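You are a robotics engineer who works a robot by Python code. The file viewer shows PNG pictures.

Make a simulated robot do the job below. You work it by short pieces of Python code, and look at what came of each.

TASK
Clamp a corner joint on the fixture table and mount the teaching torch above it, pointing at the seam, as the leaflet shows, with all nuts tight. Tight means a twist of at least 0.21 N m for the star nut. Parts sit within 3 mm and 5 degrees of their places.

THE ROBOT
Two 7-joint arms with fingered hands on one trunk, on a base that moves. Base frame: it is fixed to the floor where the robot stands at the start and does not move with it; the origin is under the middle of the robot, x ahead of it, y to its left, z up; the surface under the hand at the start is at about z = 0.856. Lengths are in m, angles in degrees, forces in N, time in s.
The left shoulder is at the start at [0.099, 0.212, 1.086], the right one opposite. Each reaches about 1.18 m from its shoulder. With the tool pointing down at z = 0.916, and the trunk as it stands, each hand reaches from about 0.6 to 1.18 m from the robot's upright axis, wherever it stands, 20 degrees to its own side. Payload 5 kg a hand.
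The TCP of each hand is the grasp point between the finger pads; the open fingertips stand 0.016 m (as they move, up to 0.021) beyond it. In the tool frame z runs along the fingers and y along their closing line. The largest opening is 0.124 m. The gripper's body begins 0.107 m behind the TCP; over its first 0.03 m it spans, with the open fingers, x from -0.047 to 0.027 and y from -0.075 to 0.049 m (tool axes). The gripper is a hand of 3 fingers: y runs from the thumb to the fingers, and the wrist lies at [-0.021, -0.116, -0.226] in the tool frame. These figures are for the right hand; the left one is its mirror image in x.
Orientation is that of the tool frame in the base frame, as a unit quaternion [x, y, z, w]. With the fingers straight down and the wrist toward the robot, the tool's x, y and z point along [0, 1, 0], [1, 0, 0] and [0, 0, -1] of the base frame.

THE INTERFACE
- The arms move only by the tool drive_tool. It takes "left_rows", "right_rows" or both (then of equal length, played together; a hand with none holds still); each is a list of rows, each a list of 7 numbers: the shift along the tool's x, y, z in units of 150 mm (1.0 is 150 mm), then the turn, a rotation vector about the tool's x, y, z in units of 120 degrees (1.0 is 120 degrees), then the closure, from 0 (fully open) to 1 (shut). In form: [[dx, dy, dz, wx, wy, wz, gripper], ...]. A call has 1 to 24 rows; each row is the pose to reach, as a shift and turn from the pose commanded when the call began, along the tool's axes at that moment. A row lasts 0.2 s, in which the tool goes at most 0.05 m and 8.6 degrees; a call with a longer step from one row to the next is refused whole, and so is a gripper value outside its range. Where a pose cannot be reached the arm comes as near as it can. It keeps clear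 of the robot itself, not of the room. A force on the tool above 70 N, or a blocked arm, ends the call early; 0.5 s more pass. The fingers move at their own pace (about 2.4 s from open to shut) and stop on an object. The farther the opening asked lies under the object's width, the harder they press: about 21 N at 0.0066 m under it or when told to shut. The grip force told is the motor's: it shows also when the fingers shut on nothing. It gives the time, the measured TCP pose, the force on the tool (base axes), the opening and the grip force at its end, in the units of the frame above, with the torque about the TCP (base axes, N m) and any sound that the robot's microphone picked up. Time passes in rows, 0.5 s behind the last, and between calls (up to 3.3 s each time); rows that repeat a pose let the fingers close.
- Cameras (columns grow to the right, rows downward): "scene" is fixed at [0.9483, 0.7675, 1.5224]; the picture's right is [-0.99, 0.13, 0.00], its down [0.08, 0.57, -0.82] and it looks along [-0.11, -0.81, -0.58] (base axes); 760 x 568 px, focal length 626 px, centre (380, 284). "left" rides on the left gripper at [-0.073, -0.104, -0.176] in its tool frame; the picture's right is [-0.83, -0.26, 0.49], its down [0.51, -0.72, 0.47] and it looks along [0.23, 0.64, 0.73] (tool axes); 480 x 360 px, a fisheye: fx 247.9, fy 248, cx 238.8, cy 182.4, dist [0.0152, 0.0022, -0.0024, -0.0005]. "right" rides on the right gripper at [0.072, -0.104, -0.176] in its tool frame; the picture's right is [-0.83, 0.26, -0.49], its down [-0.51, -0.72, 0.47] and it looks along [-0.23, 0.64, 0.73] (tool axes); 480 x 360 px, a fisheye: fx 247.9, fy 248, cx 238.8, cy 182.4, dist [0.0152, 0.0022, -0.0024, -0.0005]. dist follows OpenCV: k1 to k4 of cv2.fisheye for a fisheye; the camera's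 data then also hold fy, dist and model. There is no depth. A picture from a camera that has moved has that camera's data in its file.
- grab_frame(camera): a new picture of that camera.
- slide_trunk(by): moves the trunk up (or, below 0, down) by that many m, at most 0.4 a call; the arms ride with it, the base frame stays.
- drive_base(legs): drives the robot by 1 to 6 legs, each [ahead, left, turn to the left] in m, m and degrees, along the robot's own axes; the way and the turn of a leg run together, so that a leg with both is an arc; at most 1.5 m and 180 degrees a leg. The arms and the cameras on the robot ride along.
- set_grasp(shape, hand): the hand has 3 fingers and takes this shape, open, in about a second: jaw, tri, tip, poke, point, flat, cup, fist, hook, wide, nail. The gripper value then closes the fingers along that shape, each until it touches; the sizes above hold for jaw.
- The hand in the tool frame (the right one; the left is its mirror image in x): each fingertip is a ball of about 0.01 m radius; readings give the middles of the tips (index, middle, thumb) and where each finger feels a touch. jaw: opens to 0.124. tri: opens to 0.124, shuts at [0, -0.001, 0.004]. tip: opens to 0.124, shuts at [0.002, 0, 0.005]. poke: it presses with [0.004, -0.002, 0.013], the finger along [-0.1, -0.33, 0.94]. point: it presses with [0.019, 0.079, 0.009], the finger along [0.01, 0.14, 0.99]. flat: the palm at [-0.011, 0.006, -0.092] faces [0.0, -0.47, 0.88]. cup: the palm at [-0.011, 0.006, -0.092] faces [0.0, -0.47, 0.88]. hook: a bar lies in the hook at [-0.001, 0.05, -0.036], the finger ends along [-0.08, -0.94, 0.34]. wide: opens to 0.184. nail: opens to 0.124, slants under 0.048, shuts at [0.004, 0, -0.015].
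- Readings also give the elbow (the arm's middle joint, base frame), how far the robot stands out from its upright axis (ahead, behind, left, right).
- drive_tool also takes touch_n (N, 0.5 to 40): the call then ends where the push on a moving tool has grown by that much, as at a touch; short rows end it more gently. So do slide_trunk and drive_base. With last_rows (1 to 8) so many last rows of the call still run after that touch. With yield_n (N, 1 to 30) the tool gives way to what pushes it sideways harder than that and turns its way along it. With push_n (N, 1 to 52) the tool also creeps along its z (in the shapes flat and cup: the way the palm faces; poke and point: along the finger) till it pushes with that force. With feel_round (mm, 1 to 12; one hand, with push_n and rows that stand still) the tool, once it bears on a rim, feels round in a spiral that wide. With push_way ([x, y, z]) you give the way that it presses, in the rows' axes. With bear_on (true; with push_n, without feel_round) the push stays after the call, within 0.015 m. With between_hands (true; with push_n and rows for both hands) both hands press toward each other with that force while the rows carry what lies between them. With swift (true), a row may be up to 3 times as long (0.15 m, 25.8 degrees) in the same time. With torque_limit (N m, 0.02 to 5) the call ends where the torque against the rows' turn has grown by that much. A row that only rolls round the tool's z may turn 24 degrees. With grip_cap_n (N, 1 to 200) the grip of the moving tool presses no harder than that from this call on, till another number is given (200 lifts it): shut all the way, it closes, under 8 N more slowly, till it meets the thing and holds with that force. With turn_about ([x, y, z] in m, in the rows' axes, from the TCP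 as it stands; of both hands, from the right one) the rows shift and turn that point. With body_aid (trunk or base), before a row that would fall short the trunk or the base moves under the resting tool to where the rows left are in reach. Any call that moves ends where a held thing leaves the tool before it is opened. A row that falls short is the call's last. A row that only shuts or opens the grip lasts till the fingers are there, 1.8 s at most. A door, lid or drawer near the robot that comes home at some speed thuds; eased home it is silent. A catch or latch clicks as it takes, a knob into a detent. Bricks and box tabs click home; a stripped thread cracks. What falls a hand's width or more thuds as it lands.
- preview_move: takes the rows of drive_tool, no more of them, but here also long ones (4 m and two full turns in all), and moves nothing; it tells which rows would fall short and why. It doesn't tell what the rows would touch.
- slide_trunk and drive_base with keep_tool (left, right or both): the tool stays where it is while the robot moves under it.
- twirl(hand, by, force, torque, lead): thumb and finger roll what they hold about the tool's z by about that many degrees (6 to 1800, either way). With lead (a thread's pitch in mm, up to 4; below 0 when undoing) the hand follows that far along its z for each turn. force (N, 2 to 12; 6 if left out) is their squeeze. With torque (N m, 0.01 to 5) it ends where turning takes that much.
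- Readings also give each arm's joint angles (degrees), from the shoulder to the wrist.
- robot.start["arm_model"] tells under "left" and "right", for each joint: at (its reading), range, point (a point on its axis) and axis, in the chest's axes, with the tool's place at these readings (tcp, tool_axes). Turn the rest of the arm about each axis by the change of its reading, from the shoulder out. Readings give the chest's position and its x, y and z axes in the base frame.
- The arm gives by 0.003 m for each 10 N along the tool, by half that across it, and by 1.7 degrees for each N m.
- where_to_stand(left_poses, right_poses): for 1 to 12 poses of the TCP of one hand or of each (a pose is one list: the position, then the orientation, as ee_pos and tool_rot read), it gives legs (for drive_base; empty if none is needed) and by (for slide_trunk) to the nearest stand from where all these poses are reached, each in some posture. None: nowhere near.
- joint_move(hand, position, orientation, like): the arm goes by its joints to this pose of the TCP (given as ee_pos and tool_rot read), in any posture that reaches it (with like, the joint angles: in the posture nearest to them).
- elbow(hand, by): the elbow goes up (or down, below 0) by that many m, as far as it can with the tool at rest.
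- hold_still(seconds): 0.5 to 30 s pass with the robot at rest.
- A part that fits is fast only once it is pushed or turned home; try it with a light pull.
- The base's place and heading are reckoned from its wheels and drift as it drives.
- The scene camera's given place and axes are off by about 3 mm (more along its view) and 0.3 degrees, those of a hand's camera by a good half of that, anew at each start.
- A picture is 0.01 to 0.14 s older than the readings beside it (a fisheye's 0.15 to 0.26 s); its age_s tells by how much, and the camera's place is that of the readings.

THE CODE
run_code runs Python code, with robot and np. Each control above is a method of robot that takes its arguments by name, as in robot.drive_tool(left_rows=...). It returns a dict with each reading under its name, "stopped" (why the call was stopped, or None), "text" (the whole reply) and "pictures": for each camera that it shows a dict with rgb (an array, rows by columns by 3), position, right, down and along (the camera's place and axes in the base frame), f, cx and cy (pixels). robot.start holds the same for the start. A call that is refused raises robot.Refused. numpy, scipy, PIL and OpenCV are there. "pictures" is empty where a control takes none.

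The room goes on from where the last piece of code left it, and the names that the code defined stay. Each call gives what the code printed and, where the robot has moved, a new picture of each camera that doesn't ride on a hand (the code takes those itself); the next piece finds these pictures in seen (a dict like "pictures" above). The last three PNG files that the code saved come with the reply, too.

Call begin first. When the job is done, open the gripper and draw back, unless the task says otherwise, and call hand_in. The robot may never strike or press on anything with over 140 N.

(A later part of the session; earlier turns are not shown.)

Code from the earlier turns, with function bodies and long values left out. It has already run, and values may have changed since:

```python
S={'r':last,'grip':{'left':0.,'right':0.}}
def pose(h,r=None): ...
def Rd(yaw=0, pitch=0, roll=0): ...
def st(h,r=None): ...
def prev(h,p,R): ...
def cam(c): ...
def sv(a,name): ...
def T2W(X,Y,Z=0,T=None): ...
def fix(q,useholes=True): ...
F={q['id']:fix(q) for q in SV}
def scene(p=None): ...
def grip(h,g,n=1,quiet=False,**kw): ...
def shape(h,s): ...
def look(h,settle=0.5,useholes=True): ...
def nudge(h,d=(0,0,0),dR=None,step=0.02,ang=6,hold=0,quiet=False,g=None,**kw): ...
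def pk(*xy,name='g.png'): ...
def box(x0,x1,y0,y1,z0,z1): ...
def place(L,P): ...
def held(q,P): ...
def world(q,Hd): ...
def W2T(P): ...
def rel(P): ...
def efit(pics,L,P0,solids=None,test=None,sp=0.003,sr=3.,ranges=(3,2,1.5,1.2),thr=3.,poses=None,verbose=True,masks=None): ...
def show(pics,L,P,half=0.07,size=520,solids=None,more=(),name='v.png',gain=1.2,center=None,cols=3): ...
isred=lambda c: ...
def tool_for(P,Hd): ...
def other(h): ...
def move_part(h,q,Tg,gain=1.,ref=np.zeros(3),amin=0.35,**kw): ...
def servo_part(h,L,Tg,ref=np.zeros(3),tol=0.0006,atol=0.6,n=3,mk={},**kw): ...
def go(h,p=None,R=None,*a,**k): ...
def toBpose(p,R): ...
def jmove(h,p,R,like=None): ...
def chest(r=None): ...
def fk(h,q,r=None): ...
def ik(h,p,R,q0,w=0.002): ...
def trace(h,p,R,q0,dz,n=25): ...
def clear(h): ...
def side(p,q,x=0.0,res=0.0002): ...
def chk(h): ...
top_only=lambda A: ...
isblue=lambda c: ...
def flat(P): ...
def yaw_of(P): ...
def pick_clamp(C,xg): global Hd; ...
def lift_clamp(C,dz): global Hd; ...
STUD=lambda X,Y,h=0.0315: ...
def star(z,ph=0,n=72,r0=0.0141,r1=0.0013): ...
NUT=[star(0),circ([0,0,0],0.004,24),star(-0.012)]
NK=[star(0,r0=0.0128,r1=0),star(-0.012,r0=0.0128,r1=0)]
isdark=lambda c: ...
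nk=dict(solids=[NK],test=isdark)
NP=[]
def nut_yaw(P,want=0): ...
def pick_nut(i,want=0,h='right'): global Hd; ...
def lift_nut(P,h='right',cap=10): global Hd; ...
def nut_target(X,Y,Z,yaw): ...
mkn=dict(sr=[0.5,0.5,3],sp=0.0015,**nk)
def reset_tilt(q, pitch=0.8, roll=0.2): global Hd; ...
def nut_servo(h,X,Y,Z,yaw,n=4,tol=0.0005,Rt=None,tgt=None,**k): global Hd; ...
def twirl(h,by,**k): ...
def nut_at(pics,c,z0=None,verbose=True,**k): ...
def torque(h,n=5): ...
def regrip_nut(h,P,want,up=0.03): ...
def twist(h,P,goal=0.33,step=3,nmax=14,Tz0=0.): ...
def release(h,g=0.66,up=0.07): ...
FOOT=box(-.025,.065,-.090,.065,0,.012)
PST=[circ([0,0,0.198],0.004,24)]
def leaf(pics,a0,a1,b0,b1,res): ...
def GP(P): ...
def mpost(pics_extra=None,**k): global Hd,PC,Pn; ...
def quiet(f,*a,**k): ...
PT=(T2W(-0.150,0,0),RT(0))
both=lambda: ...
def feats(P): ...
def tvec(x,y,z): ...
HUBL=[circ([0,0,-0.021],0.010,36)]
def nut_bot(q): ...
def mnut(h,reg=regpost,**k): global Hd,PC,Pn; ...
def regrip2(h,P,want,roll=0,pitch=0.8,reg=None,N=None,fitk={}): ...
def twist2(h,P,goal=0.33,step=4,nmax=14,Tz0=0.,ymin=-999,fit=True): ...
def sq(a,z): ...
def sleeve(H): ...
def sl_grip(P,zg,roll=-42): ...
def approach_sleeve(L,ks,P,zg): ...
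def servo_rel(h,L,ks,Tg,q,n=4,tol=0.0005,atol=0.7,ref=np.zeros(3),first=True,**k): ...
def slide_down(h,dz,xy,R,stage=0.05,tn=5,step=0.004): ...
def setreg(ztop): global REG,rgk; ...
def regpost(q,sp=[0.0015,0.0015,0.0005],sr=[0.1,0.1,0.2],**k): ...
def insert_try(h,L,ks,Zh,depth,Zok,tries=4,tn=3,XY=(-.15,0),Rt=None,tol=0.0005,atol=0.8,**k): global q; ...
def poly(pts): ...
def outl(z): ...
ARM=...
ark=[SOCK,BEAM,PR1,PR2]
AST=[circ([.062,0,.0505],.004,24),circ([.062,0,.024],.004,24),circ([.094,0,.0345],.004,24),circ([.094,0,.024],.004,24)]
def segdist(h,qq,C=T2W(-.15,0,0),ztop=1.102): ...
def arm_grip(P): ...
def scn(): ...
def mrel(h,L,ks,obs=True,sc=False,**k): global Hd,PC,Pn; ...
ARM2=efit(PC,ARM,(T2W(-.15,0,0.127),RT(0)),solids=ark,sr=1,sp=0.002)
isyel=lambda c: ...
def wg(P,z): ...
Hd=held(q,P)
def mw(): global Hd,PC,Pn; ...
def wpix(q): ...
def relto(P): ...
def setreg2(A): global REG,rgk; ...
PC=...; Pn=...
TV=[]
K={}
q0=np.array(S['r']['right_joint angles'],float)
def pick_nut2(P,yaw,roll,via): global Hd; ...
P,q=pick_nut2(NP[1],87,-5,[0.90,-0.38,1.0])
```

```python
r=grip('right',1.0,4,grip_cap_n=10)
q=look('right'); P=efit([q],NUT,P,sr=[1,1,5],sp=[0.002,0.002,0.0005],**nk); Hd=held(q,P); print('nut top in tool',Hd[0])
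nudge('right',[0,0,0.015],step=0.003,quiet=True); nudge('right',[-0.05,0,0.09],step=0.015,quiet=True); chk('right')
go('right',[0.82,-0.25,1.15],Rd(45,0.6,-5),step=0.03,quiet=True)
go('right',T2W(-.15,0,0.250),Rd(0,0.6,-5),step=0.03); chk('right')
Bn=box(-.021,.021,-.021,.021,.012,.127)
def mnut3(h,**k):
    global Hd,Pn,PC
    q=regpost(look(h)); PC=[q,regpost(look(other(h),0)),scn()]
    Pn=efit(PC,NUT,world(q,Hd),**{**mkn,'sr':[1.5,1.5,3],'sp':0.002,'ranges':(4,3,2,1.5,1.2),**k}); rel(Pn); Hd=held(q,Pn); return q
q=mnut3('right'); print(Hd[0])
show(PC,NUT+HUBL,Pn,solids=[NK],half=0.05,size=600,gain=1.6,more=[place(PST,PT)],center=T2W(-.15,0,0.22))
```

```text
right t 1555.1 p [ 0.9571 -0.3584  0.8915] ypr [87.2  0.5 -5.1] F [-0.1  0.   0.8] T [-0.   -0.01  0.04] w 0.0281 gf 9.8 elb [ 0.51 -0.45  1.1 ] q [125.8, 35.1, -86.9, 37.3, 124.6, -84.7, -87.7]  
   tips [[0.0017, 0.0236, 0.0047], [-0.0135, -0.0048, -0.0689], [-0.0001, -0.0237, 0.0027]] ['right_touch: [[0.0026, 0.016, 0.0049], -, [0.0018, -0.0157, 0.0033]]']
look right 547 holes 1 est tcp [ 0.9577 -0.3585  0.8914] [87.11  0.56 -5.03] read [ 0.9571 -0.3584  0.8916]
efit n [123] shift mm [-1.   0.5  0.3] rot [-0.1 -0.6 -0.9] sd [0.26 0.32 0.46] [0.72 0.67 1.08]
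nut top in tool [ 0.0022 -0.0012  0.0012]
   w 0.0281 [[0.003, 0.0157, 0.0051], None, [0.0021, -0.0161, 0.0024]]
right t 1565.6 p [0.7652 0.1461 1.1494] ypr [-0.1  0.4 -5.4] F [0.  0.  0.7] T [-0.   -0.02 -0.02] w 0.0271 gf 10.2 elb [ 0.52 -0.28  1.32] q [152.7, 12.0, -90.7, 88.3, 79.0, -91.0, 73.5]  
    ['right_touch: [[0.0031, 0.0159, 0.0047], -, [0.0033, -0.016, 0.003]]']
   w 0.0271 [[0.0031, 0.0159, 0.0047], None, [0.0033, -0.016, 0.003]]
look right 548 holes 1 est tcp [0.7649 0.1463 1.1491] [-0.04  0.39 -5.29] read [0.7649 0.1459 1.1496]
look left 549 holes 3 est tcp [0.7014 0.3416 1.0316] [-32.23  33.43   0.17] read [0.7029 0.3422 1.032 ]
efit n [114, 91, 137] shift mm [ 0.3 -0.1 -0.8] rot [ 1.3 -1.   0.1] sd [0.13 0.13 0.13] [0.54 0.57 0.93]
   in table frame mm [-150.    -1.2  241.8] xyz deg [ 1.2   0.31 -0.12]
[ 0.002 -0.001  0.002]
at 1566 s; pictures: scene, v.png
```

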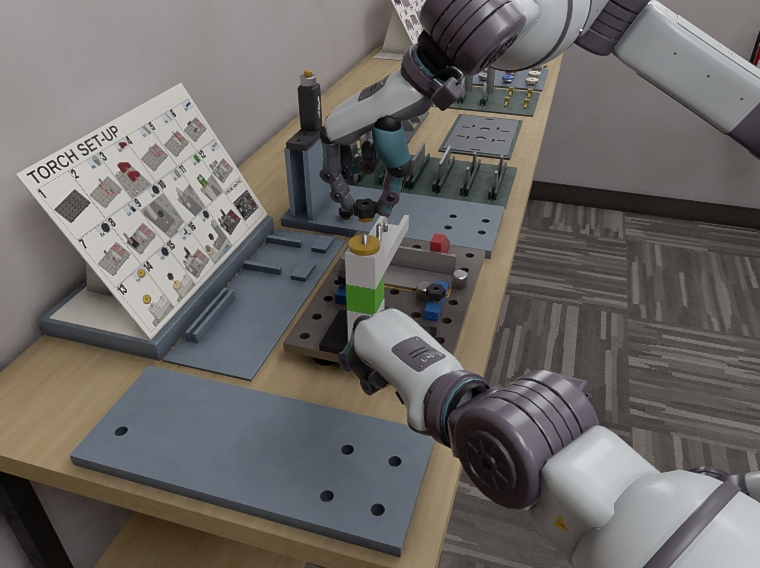

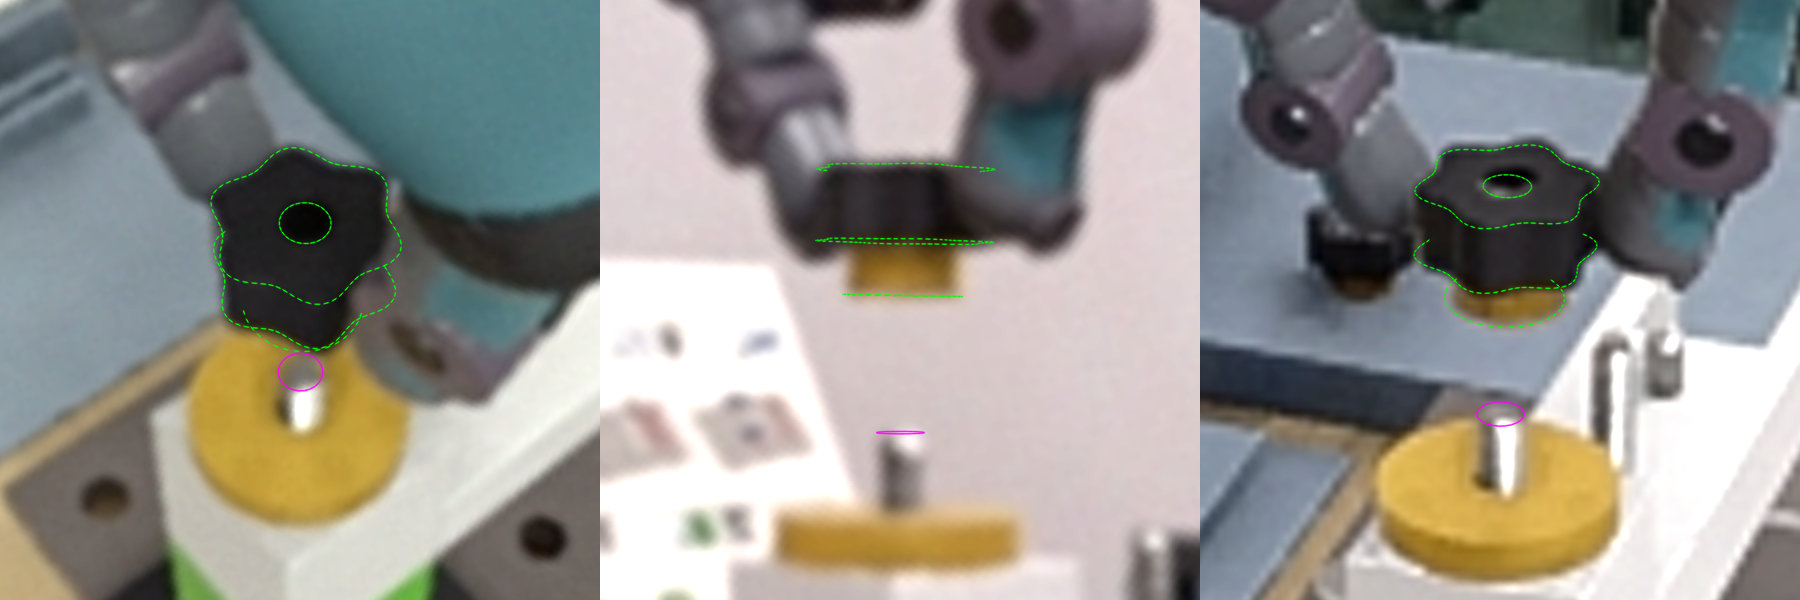

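```python
def nut_on(h,tg,q,n=5,tol=0.0005,depth=0.015,**k):
    for i in range(n+1):
        e=tg-nut_bot(q); print('   err',(e*1e3).round(1))
        if (np.abs(e[:2]).max()<tol and abs(e[2])<0.0015) or i==n: break
        nudge(h,tvec(*np.where(abs(e)<0.003,0.75*e,e)),quiet=True,touch_n=2.5,step=0.004)
        q=mnut3(h,**k)
    if np.abs(e[:2]).max()<0.0009:
        nudge(h,[0,0,-depth],step=0.0008,touch_n=2.5)
        q=mnut3(h,**k); print('nut bottom',nut_bot(q)); print(torque(h,2))
    return q
q=nut_on('right',np.array([-.15,0,0.2002]),q,depth=0.014,sr=[1,1,3])
show(PC,NUT+HUBL,Pn,solids=[NK],half=0.04,size=600,gain=1.6,more=[place(PST,PT)],center=T2W(-.15,0,0.2))
```

```text
err [  0.2   0.8 -20.6]
look right 550 holes 4 est tcp [0.7659 0.1446 1.1284] [-0.02  0.37 -5.29] read [0.7664 0.1451 1.1281]
look left 551 holes 2 est tcp [0.7025 0.3419 1.032 ] [-32.07  33.51   0.18] read [0.7029 0.3422 1.032 ]
efit n [118, 115, 139] shift mm [-0.8  0.6  1.2] rot [-0.9 -0.1 -0.1] sd [0.12 0.12 0.11] [0.5 0.5 0.9]
   in table frame mm [-149.5   -1.5  222. ] xyz deg [ 1.27 -0.6  -0.18]
   err [-0.8  1.  -0.8]
look right 552 holes 4 est tcp [0.7659 0.1446 1.1283] [-0.02  0.37 -5.31] read [0.7664 0.1451 1.1281]
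look left 553 holes 3 est tcp [0.7013 0.3417 1.0317] [-32.25  33.45   0.18] read [0.7029 0.3422 1.032 ]
efit n [116, 116, 137] shift mm [ 0.1 -0.  -0. ] rot [-0.2  0.2 -0.3] sd [0.12 0.12 0.1 ] [0.49 0.49 0.88]
   in table frame mm [-149.4   -1.4  222. ] xyz deg [ 1.09 -0.8  -0.52]
   err [-0.9  1.  -0.8]
look right 554 holes 4 est tcp [0.7664 0.1464 1.1272] [ 0.07  0.3  -5.32] read [0.7662 0.1462 1.1291]
look left 555 holes 2 est tcp [0.7025 0.3419 1.032 ] [-32.07  33.51   0.18] read [0.7029 0.3422 1.032 ]
efit n [117, 116, 138] shift mm [ 0.3  0.2 -0.2] rot [ 0.3 -0.1 -0.7] sd [0.12 0.12 0.11] [0.49 0.48 0.85]
   in table frame mm [-151.2   -0.5  220.7] xyz deg [ 1.14 -0.56 -1.2 ]
   err [1.  0.1 0.5]
look right 556 holes 4 est tcp [0.7667 0.1449 1.1283] [-0.01  0.39 -5.25] read [0.7665 0.1435 1.1293]
look left 557 holes 2 est tcp [0.7025 0.3419 1.032 ] [-32.07  33.51   0.18] read [0.7029 0.3422 1.032 ]
efit n [120, 108, 140] shift mm [ 0.1 -0.1 -0.1] rot [ 0.  -0.1 -0.2] sd [0.12 0.12 0.1 ] [0.48 0.47 0.86]
   in table frame mm [-150.    -0.2  221.7] xyz deg [ 1.26 -0.46 -1.39]
   err [-0.1 -0.2 -0.5]
right t 1573.8 p [0.7644 0.1434 1.1268] ypr [-0.1  0.4 -5.4] F [0.7 0.1 0.1] T [ 0.03 -0.01 -0.01] w 0.0256 gf 9.9 elb [ 0.53 -0.28  1.31] q [151.7, 12.6, -91.7, 90.2, 77.9, -90.0, 75.0] STOP: stopped in row 5 (right hand): the force on the tool changed by as much as was asked; the commanded pose now lies on the row's line, as far along as the tool got
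    ['right_touch: [[0.0024, 0.0164, 0.0053], -, [0.0028, -0.0166, 0.0046]]']
look right 558 holes 4 est tcp [0.7659 0.1437 1.1253] [-0.02  0.42 -5.32] read [0.7653 0.1437 1.1257]
look left 559 holes 3 est tcp [0.7014 0.3416 1.0316] [-32.24  33.44   0.17] read [0.7029 0.3422 1.032 ]
efit n [122, 121, 139] shift mm [-0.4 -0.2 -0. ] rot [ 0.3 -0.4  0.9] sd [0.12 0.12 0.1 ] [0.46 0.47 0.87]
   in table frame mm [-148.4   -1.4  218.7] xyz deg [ 1.73 -0.16 -0.45]
nut bottom [-0.1483 -0.0007  0.1977]
(array([0.0045, 0.0021, 0.005 ]), array([-0.1054, -0.4888,  0.65  ]))
at 1575 s; pictures: scene, v.png
```

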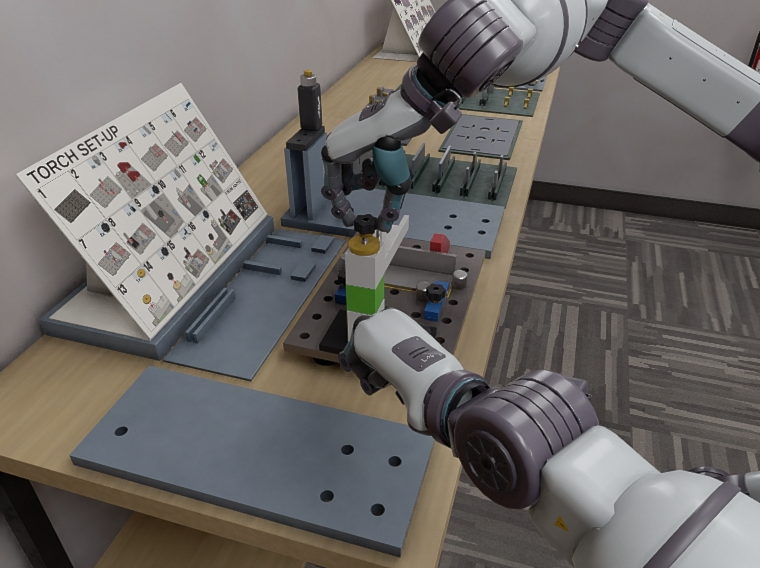

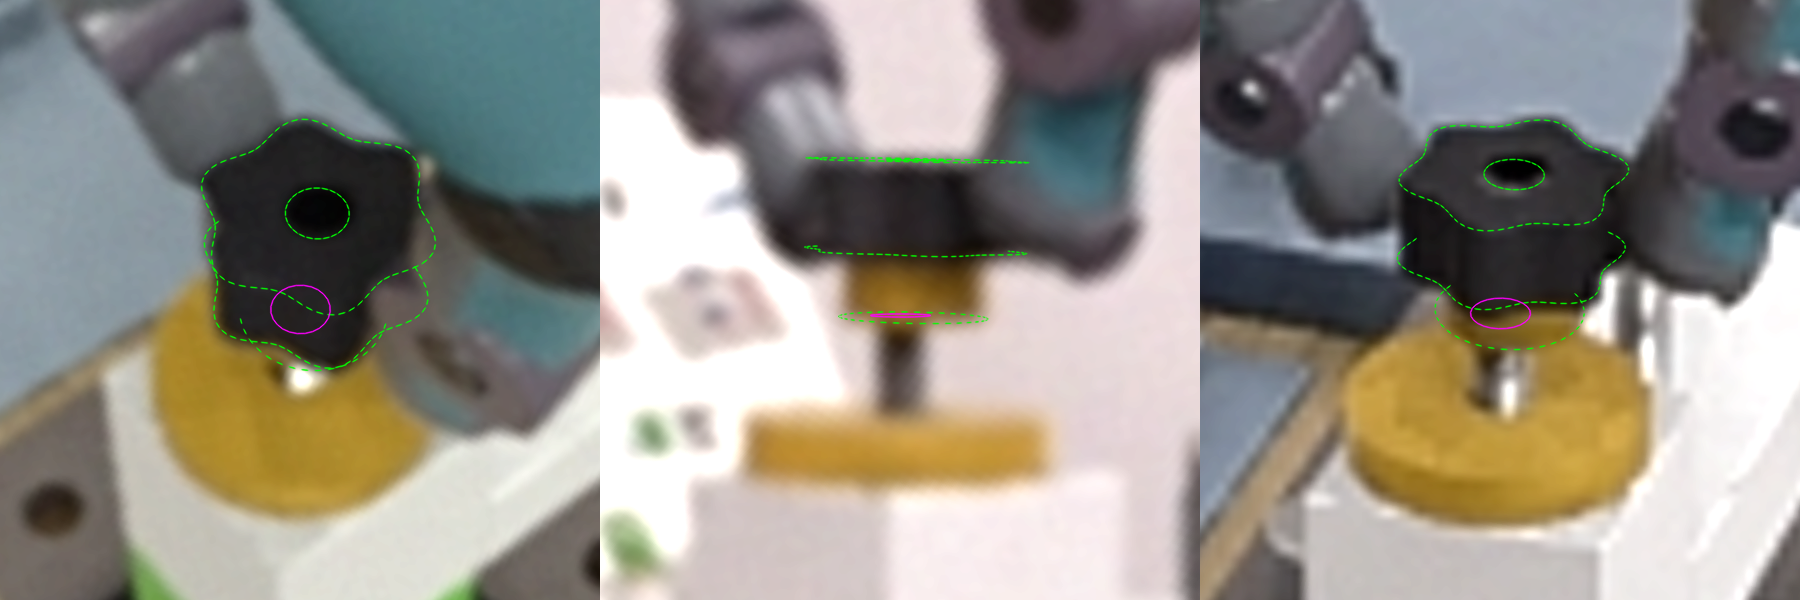

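```python
for t in range(3):
    q=nut_on('right',np.array([-.15,0,0.1992]),q,depth=0.013,sr=[1,1,3])
    if nut_bot(q)[2]<0.194: break
show(PC,NUT+HUBL,Pn,solids=[NK],half=0.04,size=600,gain=1.6,more=[place(PST,PT)],center=T2W(-.15,0,0.2))
```

```text
err [-1.7  0.7  1.5]
look right 560 holes 4 est tcp [0.7667 0.1458 1.1252] [ 0.02  0.38 -5.3 ] read [0.7668 0.1454 1.1259]
look left 561 holes 3 est tcp [0.7013 0.3416 1.0317] [-32.25  33.44   0.18] read [0.7029 0.3422 1.032 ]
efit n [114, 113, 136] shift mm [ 0.4 -0.  -0.2] rot [ 0.1  0.2 -0.8] sd [0.12 0.12 0.11] [0.48 0.49 0.86]
   in table frame mm [-150.6   -0.3  218.5] xyz deg [ 1.54 -0.1  -1.28]
   err [ 0.5 -0.3  1.7]
look right 562 holes 3 est tcp [0.7659 0.1454 1.1265] [-0.04  0.4  -5.29] read [0.7666 0.1444 1.1262]
look left 563 holes 2 est tcp [0.7025 0.3419 1.032 ] [-32.07  33.51   0.18] read [0.7029 0.3422 1.032 ]
efit n [115, 125, 137] shift mm [ 0.  -0.1 -0.2] rot [-0.  -0.2 -0.3] sd [0.12 0.12 0.11] [0.47 0.48 0.89]
   in table frame mm [-150.    -1.   219.6] xyz deg [ 1.75 -0.09 -1.63]
   err [-0.   0.3  0.6]
right t 1581.2 p [0.7672 0.1455 1.1175] ypr [-0.1  0.4 -5.4] F [ 1.   0.8 -0.4] T [-0.03  0.01  0.03] w 0.0258 gf 4.5 elb [ 0.53 -0.28  1.3 ] q [151.0, 12.5, -91.7, 90.5, 77.2, -89.9, 75.4] STOP: stopped in row 15 (right hand): the force on the tool changed by as much as was asked; the commanded pose now lies on the row's line, as far along as the tool got
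    ['right_touch: [[0.0032, 0.0164, 0.005], -, [0.0016, -0.0158, 0.0041]]']
look right 564 holes 3 est tcp [0.7672 0.1457 1.1177] [-0.07  0.42 -5.28] read [0.7672 0.1455 1.1174]
look left 565 holes 2 est tcp [0.7027 0.3419 1.0318] [-32.07  33.5    0.17] read [0.703  0.3422 1.0319]
efit n [119, 118, 139] shift mm [ 0.3 -0.7 -0.7] rot [0.3 0.8 2.7] sd [0.13 0.13 0.12] [0.49 0.51 0.93]
   in table frame mm [-149.3    0.3  209.6] xyz deg [1.05 0.19 1.05]
nut bottom [-0.1494  0.0007  0.1886]
(array([-0.0182, -0.0084, -0.01  ]), array([ 0.9239, -1.1711, -1.4   ]))
at 1583 s; pictures: scene, v.png
```

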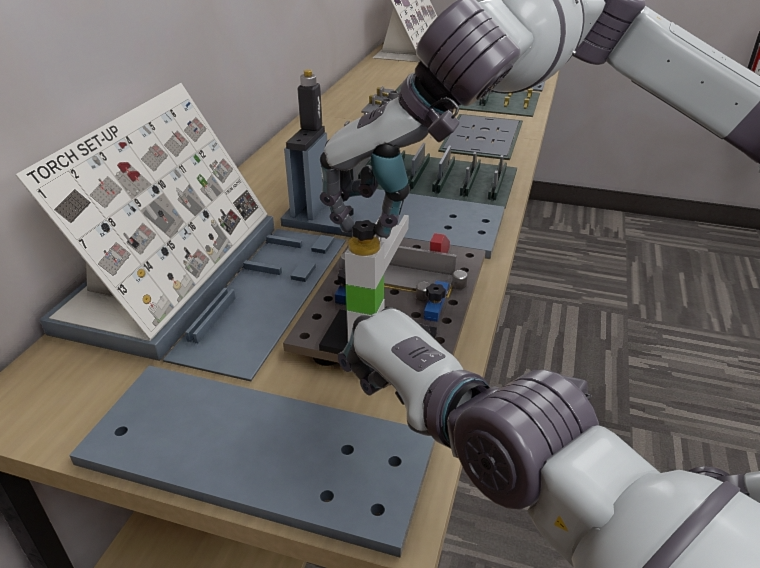

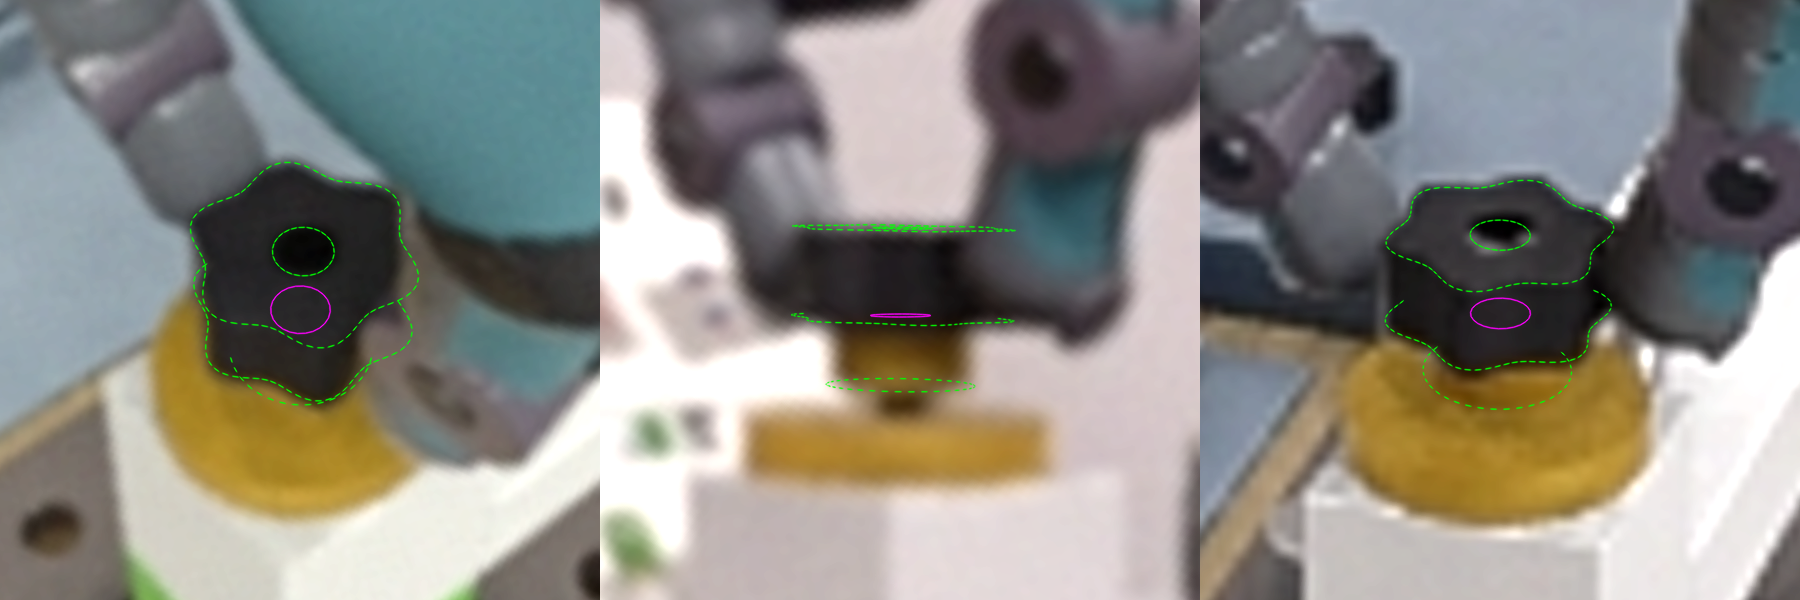

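```python
def straighten(h,N,yaw,roll=0.2,pitch=0.8):
    Rg=Rd(yaw,pitch,roll); g=N-Rg.apply([0.0012,-0.001,0.0045])+[0,0,-0.003]
    grip(h,0.70,2,quiet=True); q=regpost(look(h))
    for i in range(3):
        e=g-q['ep']; a=np.degrees((Rg*q['eR'].inv()).magnitude()); print('  e',e,a)
        if np.abs(e).max()<0.001 and a<1: break
        nudge(h,np.where(abs(e)<0.003,0.8*e,e),dR=Rg*q['eR'].inv(),step=0.002,ang=2,touch_n=3,quiet=True); q=regpost(look(h))
    return q
q=straighten('right',T2W(-.15,0,0.2098),0)
r=twirl('right',1300,lead=1.25,torque=0.08)
q=regpost(look('right')); PC=[q,regpost(look('left',0)),scn()]
P=nut_at(PC,T2W(-.15,0,0.206))
A=efit([F[q['id']],F[PC[1]['id']],scn()],ARM,ARM2,solids=ark,sr=1,sp=0.002); rel(A)
show(PC,NUT+HUBL,P,solids=[NK],half=0.04,size=600,gain=1.6,center=T2W(-.15,0,0.2))
```

```text
look right 566 holes 3 est tcp [0.7668 0.1458 1.1181] [-0.07  0.45 -5.26] read [0.7668 0.1456 1.1179]
  e [ 0.      0.0008 -0.0012] 5.560623446957832
look right 567 holes 3 est tcp [0.766  0.1468 1.1171] [-0.04  0.25  0.31] read [0.7662 0.1466 1.1176]
  e [ 0.001  -0.0001 -0.0007] 0.1648329165994536
look right 568 holes 3 est tcp [0.7658 0.1464 1.1166] [-0.09  0.36  0.4 ] read [0.766  0.1458 1.1174]
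  e [ 0.0011  0.0001 -0.0001] 0.15190650128106784
look right 569 holes 3 est tcp [0.7674 0.1458 1.117 ] [-0.08  0.29  0.32] read [0.7675 0.146  1.1166]
right t 1634.4 p [0.768  0.146  1.1148] ypr [0.2 0.2 0.4] F [-0.5 -0.9 -0.6] T [ 0.02 -0.01  0.02] w 0.0369 gf 0.1 elb [ 0.53 -0.3   1.29] q [149.0, 15.1, -89.9, 92.7, 76.5, -86.7, 77.9] STOP: the twist at the wrist rose to the torque asked for
    ['fingers rolled: 885.0', 'strokes: 22', 'stopped: the twist at the wrist rose to the torque asked for'] [[0.0014, 0.0282, 0.0053], [-0.0123, -0.0041, -0.0621], [-0.0013, -0.0293, 0.0029]]
look right 570 holes 3 est tcp [0.7676 0.146  1.1142] [0.22 0.28 0.41] read [0.7681 0.146  1.1148]
look left 571 holes 3 est tcp [0.7013 0.3417 1.0317] [-32.25  33.44   0.19] read [0.7029 0.3422 1.032 ]
   in table frame mm [-149.3    0.1  205.9] xyz deg [ -0.01  -0.   101.69]
efit n [609, 679, 708] shift mm [-0.3  1.   0.9] rot [-0.7 -0.1 -0.4] sd [0.06 0.08 0.08] [0.05 0.14 0.04]
   in table frame mm [-150.4    0.7  127.1] xyz deg [ 0.26  0.03 -0.56]
at 1635 s; pictures: scene, v.png
```

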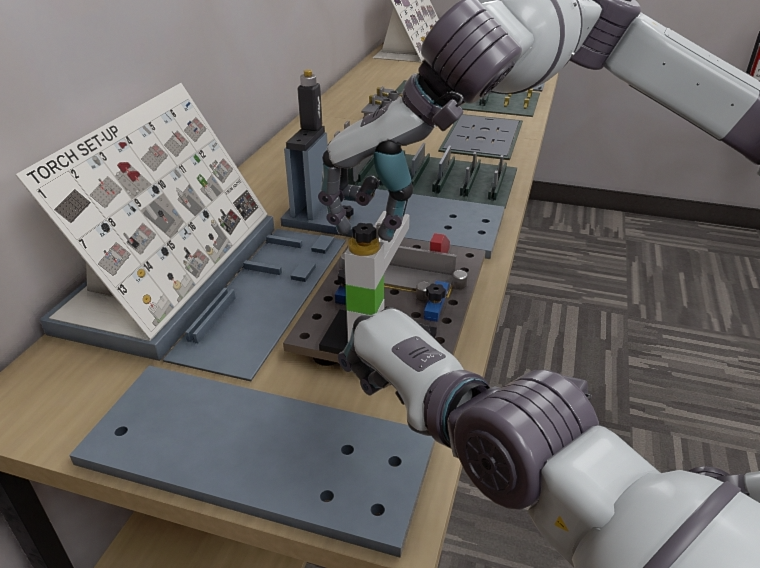

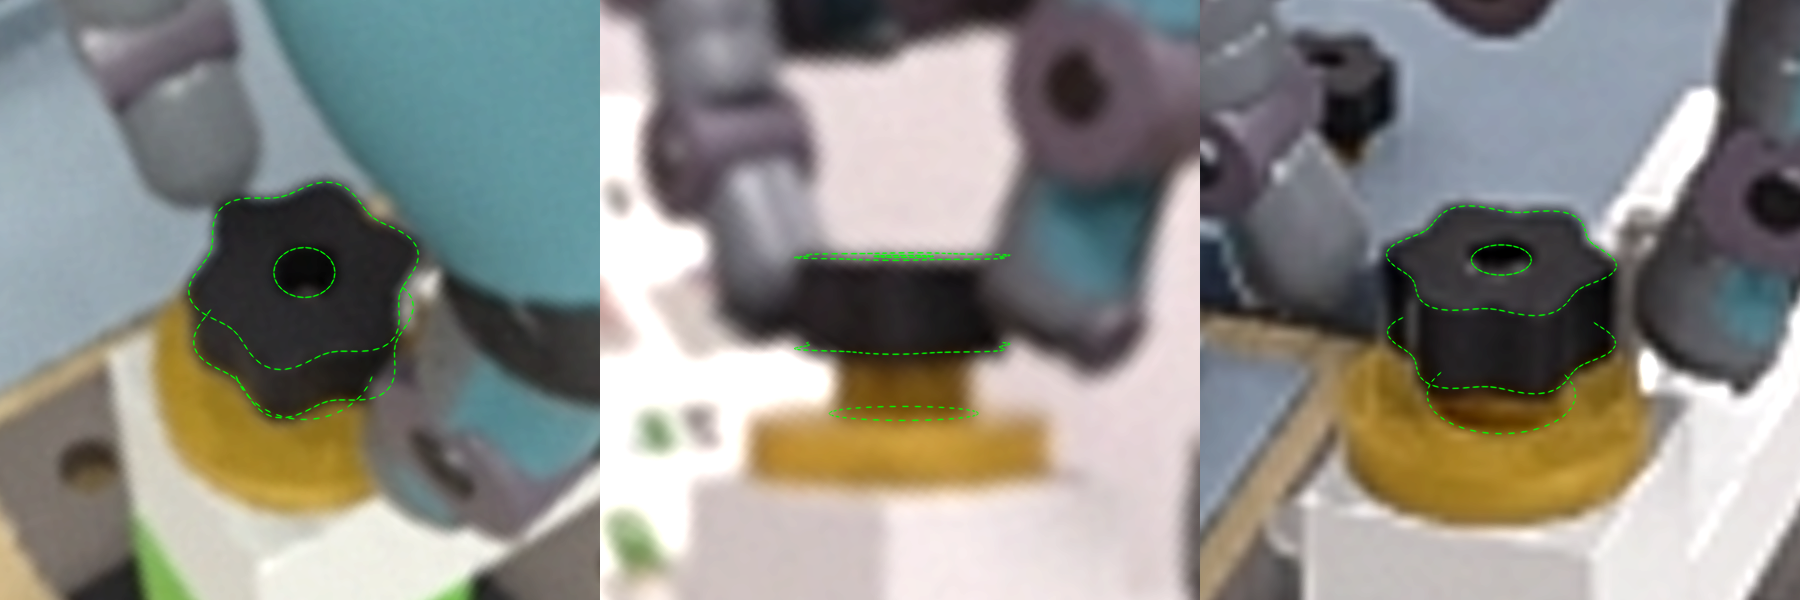

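```python
setreg2(A); ARM2=A
N=np.array([0.7663,0.1464,P[0][2]]); P=(N,flat(P)[1])
q=regrip2('right',P,35,roll=0.2,N=N); st('right')
Tb,Fb=torque('right',4); print(Tb,Fb)
grip('right',1.0,4,grip_cap_n=200)
P=efit([fix(cam('right'))],NUT,P,sr=[0.2,0.2,4],sp=[0.001,0.001,0.0003],**nk)
P,q=twist2('right',P,goal=0.33,step=4,nmax=16,Tz0=Tb[2],ymin=-25)
chk('right')
A=efit([look('right',0),look('left',0),scn()],ARM,ARM2,solids=ark,sr=1,sp=0.002); rel(A)
```

```text
yaw 42.12208039907706 [0.7678 0.1461 1.1108]
look right 572 holes 1 est tcp [0.7668 0.1482 1.1169] [42.19  0.88  0.26] read [0.7674 0.1475 1.1174]
   e [ 0.001  -0.002  -0.0061]
look right 573 holes 1 est tcp [0.7679 0.1457 1.1107] [42.12  0.77  0.21] read [0.768  0.1455 1.1107]
   e [-0.0001  0.0004  0.0001]
right t 1641.9 p [0.768  0.1455 1.1107] ypr [42.1  0.8  0.1] F [-0.2  0.6  0.7] T [-0.    0.01  0.  ] w 0.0445 gf 0.0 elb [ 0.54 -0.35  1.23] q [142.0, 21.2, -82.5, 91.8, 86.5, -70.0, 32.5]  
[-0.0091 -0.0042  0.0225] [ 0.1726 -0.1958  0.05  ]
right t 1645.9 p [0.7682 0.1455 1.1106] ypr [42.1  0.8  0.2] F [2.1 2.6 0.1] T [ 0.02 -0.06  0.01] w 0.0251 gf 21.3 elb [ 0.54 -0.35  1.23] q [142.0, 21.3, -82.5, 91.9, 86.4, -70.0, 32.5]  
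   tips [[0.0024, 0.0223, 0.0048], [-0.012, -0.0051, -0.0663], [-0.0001, -0.0247, 0.0029]] ['right_touch: [[0.0004, 0.0158, 0.0054], -, [0.0015, -0.0158, 0.003]]']
efit n [115] shift mm [ 0.8 -0.4  0.1] rot [0.  0.  0.2] sd [0.24 0.11 0.29] [0.2  0.2  0.96]
tool yaw 38.3 nut yaw 12.1 Tz 0.058 F [-0.3  0.4 -0.3] gf 20.7 w 0.0242 
tool yaw 34.2 nut yaw 11.7 Tz 0.071 F [-0.3 -1.  -0.5] gf 20.8 w 0.0242 
tool yaw 30.5 nut yaw 10.3 Tz 0.101 F [-0.1 -3.2 -0.7] gf 21.2 w 0.0245 
tool yaw 26.5 nut yaw 11.8 Tz 0.134 F [-0.9 -1.6 -0.5] gf 21.3 w 0.0241 
tool yaw 22.4 nut yaw 12.8 Tz 0.158 F [ 1.5 -0.1 -0.5] gf 20.8 w 0.0235 
tool yaw 18.5 nut yaw 11.4 Tz 0.174 F [-1.   1.9 -0.2] gf 21.0 w 0.0235 
tool yaw 14.7 nut yaw 11.3 Tz 0.214 F [ 0.5 -2.7  0.3] gf 21.5 w 0.0233 
tool yaw 10.6 nut yaw 8.6 Tz 0.251 F [-0.4 -1.4 -0.4] gf 20.9 w 0.0234 
tool yaw 6.7 nut yaw 5.3 Tz 0.228 F [ 0.3 -2.7  0. ] gf 21.0 w 0.0241 
tool yaw 2.5 nut yaw 1.1 Tz 0.244 F [ 0.1 -1.4  0.2] gf 21.0 w 0.0241 
tool yaw -1.3 nut yaw -2.2 Tz 0.271 F [ 0.1 -2.9  0.4] gf 20.9 w 0.0241 
tool yaw -5.3 nut yaw -4.8 Tz 0.294 F [ 0.1 -2.9  0.2] gf 21.6 w 0.0241 
tool yaw -9.4 nut yaw -8.3 Tz 0.271 F [-0.7  0.6 -0.2] gf 21.1 w 0.0241 
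tool yaw -13.3 nut yaw -11.0 Tz 0.318 F [-0.3  2.4  0.3] gf 21.3 w 0.0241 
tool yaw -17.1 nut yaw -13.7 Tz 0.338 F [-2.9 -0.2 -3.3] gf 21.6 w 0.0243 
   w 0.0243 [[0.001, 0.0138, 0.005], None, [0.0011, -0.0163, 0.0031]]
look right 590 holes 2 est tcp [0.7668 0.1462 1.1121] [-17.19   0.89   0.55] read [0.7667 0.1455 1.1129]
look left 591 holes 3 est tcp [0.7012 0.3417 1.0316] [-32.24  33.47   0.18] read [0.7028 0.3423 1.0321]
efit n [473, 690, 707] shift mm [-1.6 -0.4 -0.2] rot [-0.1  1.  -1. ] sd [0.06 0.09 0.08] [0.06 0.13 0.05]
   in table frame mm [-150.    -0.2  126.7] xyz deg [-0.73 -0.1  -1.55]
at 1680 s; pictures: scene
```

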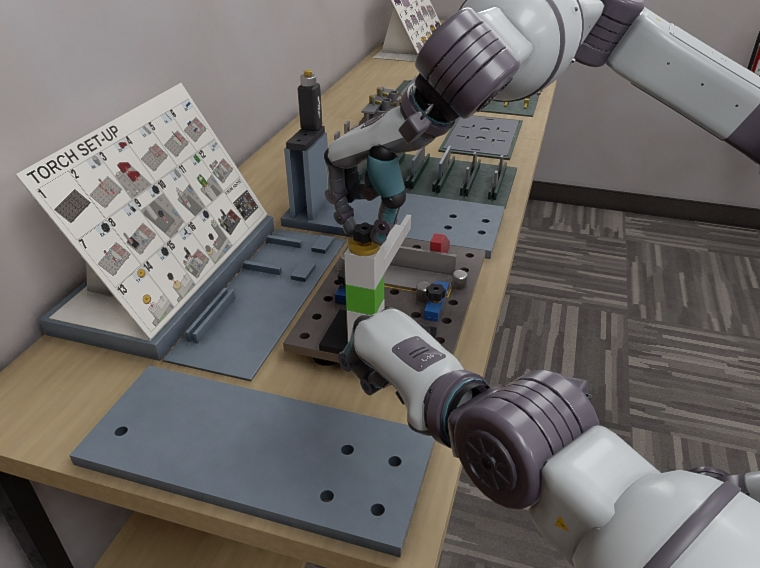

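```python
release('right',0.62,0.06)
shape('right','fist')
go('right',[0.76,-0.02,1.17],Rd(35,5),step=0.02,quiet=True)
qr=look('right'); ql=look('left',0); sc1=scene()
PO3=efit([qr,ql,sc1],FOOT+Bn,PT,solids=rgk,sr=0.5,sp=0.002); rel(PO3)
A=efit([qr,ql,sc1],ARM,A,solids=ark,sr=1,sp=0.002); rel(A); print('fork centre',W2T(A[0]+A[1].apply([0.130,0,0.024])))
show([qr,ql,sc1],ARM+AST,A,solids=ark,half=0.11,size=600,more=[place(FOOT+Bn,PO3)])
```

```text
look right 592 holes 3 est tcp [ 0.7602 -0.0192  1.1712] [34.92  4.58  0.17] read [ 0.759  -0.0196  1.1717]
look left 593 holes 3 est tcp [0.7005 0.3421 1.032 ] [-32.17  33.52   0.23] read [0.701  0.3419 1.032 ]
efit n [650, 858, 752] shift mm [ 0.3 -0.  -0.3] rot [-0.2  0.1 -0.6] sd [0.07 0.07 0.08] [0.07 0.06 0.08]
   in table frame mm [-149.8    0.4   -0.4] xyz deg [-0.13 -0.17 -0.63]
efit n [758, 687, 707] shift mm [ 0.6 -0.  -0.1] rot [-0.  -0.8 -0.1] sd [0.05 0.08 0.07] [0.06 0.14 0.04]
   in table frame mm [-150.     0.9  126.6] xyz deg [ 0.12 -0.12 -1.66]
fork centre [-0.0201 -0.0029  0.1509]
at 1689 s; pictures: scene, v.png
```

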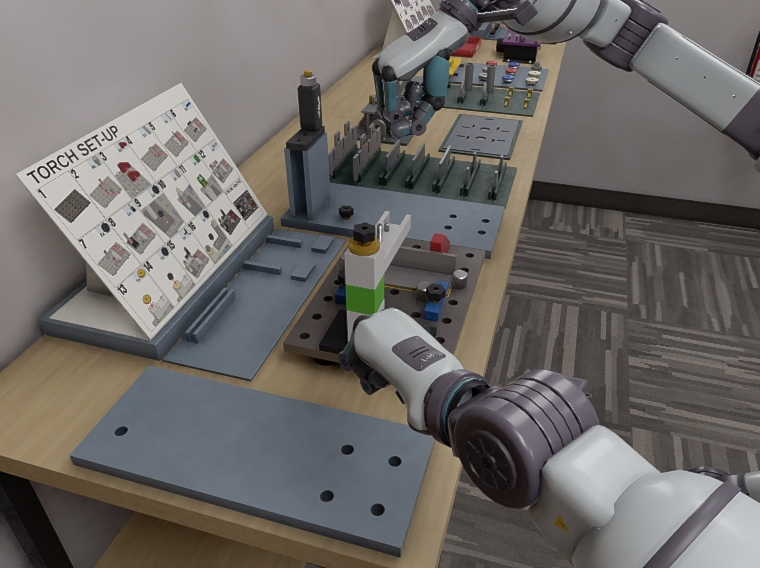

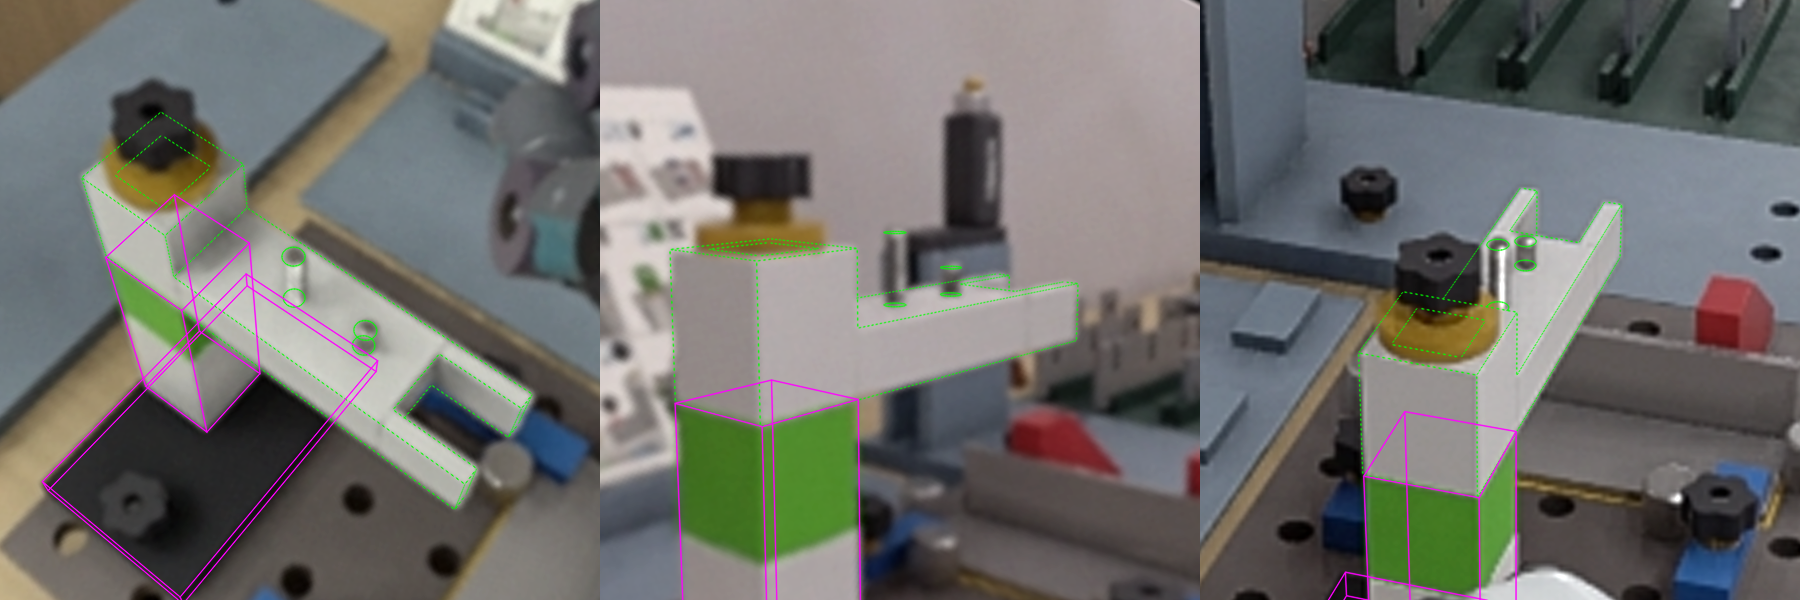

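```python
PT0=PT
shape('right','tri'); grip('right',0.35,2,quiet=True); print(S['r']['right_fingertips'])
ty=S['r']['right_fingertips'][2][1]
c=A[0]+A[1].apply([0.130,-0.021,0.012])          # near face of the near prong
g=np.array([c[0]-0.010-0.006-ty,c[1],c[2]+0.0065]); print(g)
go('right',g+[0,0,0.06],Rd(0,0.5),step=0.02,quiet=True); go('right',g,Rd(0,0.5),step=0.005,touch_n=3)
def marm():
    global A,PC
    PC=[quiet(look,'right'),quiet(look,'left',0),scene()]
    A=efit(PC,ARM,A,solids=ark,sr=1,sp=0.002,verbose=False); rel(A); print('   fork centre',(W2T(A[0]+A[1].apply([0.130,0,0.024]))*1e3).round(1))
marm(); Tb,Fb=torque('right',2)
r=nudge('right',[0.011,0,0],step=0.0007,touch_n=3); marm(); print(torque('right',2)[1]-Fb)
show(PC,ARM+AST,A,solids=ark,half=0.11,size=600)
```

```text
[[0.0125, 0.0498, 0.0046], [-0.0111, 0.05, 0.0054], [0.0005, -0.0515, 0.0026]]
[0.7779 0.0173 1.0493]
right t 1696.0 p [0.7774 0.0168 1.0486] ypr [0.  0.2 0.3] F [0.5 0.7 0.3] T [ 0.01  0.02 -0.01] w 0.0802 gf 0.1 elb [ 0.51 -0.42  1.24] q [144.3, 30.1, -91.6, 104.1, 71.8, -83.2, 75.4]  
   in table frame mm [-149.6    1.3  126.3] xyz deg [ 0.31 -0.   -1.49]
   fork centre [-19.6  -2.2 150.3]
right t 1701.2 p [0.7871 0.0185 1.0513] ypr [0.  0.2 0.3] F [-2.   0.6 -1.2] T [ 0.03 -0.01 -0.01] w 0.0817 gf 0.1 elb [ 0.51 -0.41  1.23] q [143.9, 29.6, -91.5, 102.3, 71.6, -82.8, 74.2]  
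    ['right_touch: [-, -, [0.0002, -0.0427, 0.0046]]']
   in table frame mm [-150.     0.8  126.6] xyz deg [ 0.26 -0.05 -1.2 ]
   fork centre [-20.   -2.1 150.7]
[-3.1152 -0.167   0.2   ]
at 1703 s; pictures: scene, v.png
```

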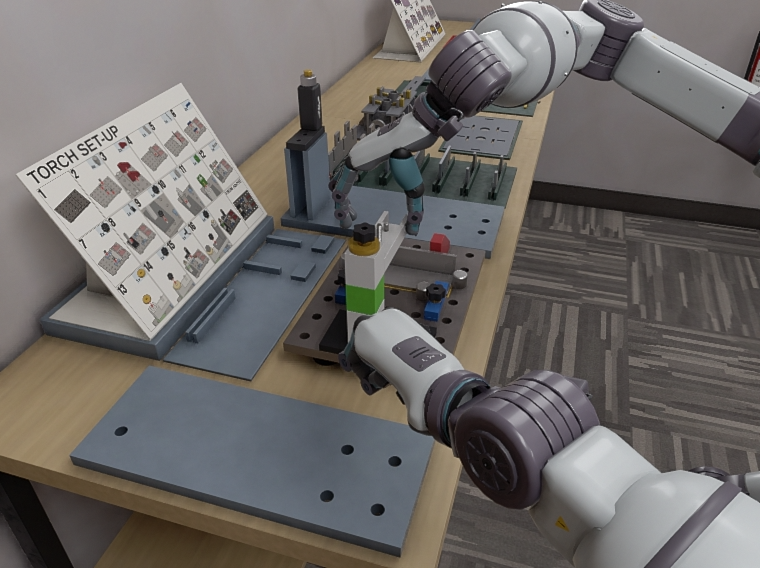

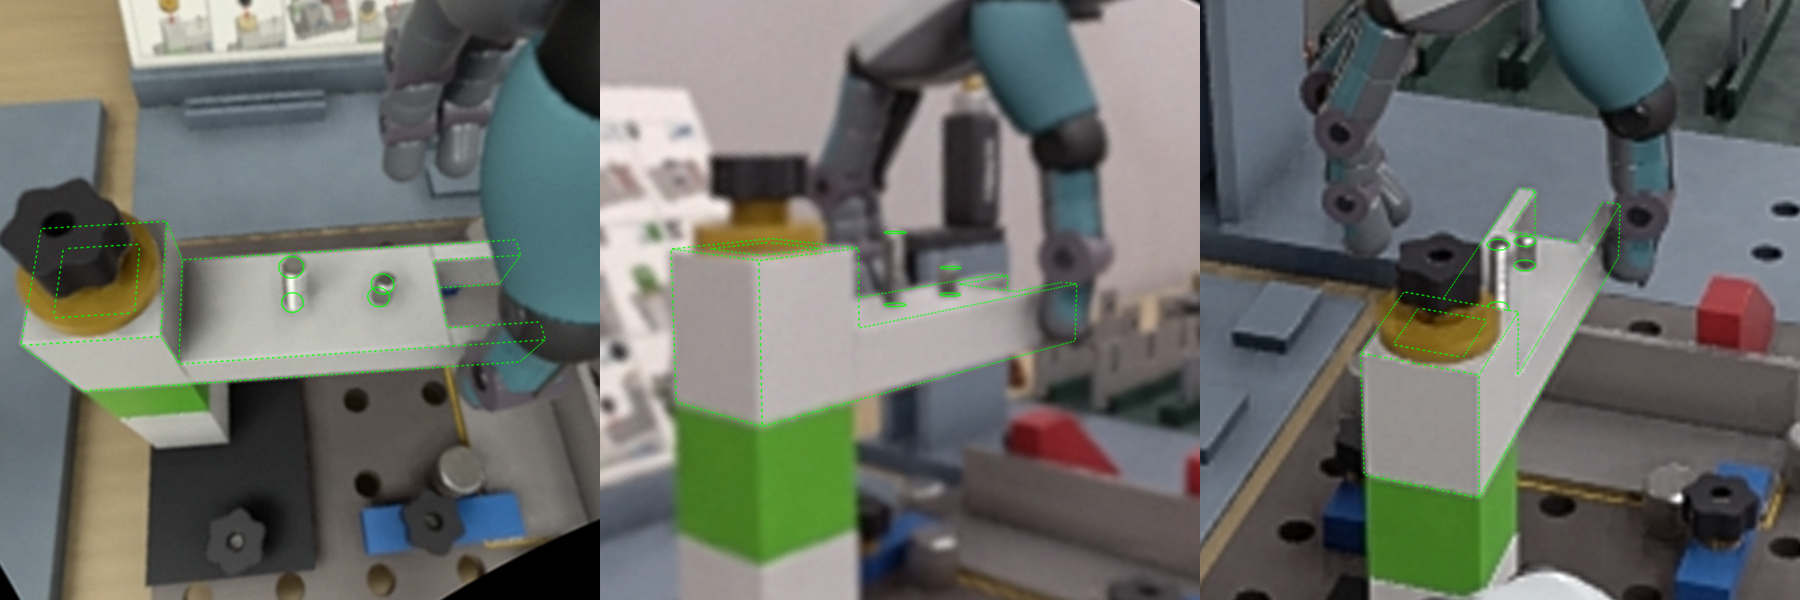

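```python
for i in range(6):
    r=nudge('right',[0.0015,0,0],step=0.0005,quiet=True); marm(); Fm=torque('right',2)[1]-Fb; print('   F',Fm.round(1),pose('right')[0])
    if W2T(A[0]+A[1].apply([0.130,0,0.024]))[1]>0.0008 or -Fm[0]>8.5: break
nudge('right',[-0.010,0,0],step=0.002,quiet=True); marm()
PO3=efit(PC,FOOT+Bn,PO3,solids=rgk,sr=0.5,sp=0.002); rel(PO3)
```

```text
in table frame mm [-150.     0.7  126.6] xyz deg [ 0.13  0.   -0.88]
   fork centre [-20.   -1.4 150.6]
   F [-4.5 -0.1 -0.3] [0.7874 0.0182 1.0512]
   in table frame mm [-150.     1.2  126.5] xyz deg [ 0.3   0.08 -0.66]
   fork centre [-20.   -0.4 150.3]
   F [-5.7 -0.4 -0.3] [0.7888 0.0181 1.0502]
   in table frame mm [-149.6    1.3  126.6] xyz deg [ 0.39  0.04 -0.36]
   fork centre [-19.6   0.3 150.5]
   F [-6.8 -0.3 -1.6] [0.7906 0.0175 1.05  ]
   in table frame mm [-150.3    0.4  126.6] xyz deg [0.2  0.03 0.29]
   fork centre [-20.3   1.  150.6]
   F [-9.1 -1.5 -2.2] [0.7906 0.0168 1.0508]
   in table frame mm [-150.2    1.6  126.6] xyz deg [ 0.31  0.14 -0.3 ]
   fork centre [-20.2   0.8 150.3]
efit n [569, 868, 762] shift mm [0.5 0.  0.1] rot [0.1 0.1 0.1] sd [0.06 0.06 0.07] [0.06 0.05 0.08]
   in table frame mm [-149.9    0.7   -0.3] xyz deg [-0.28 -0.07 -0.49]
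at 1714 s; pictures: scene
```

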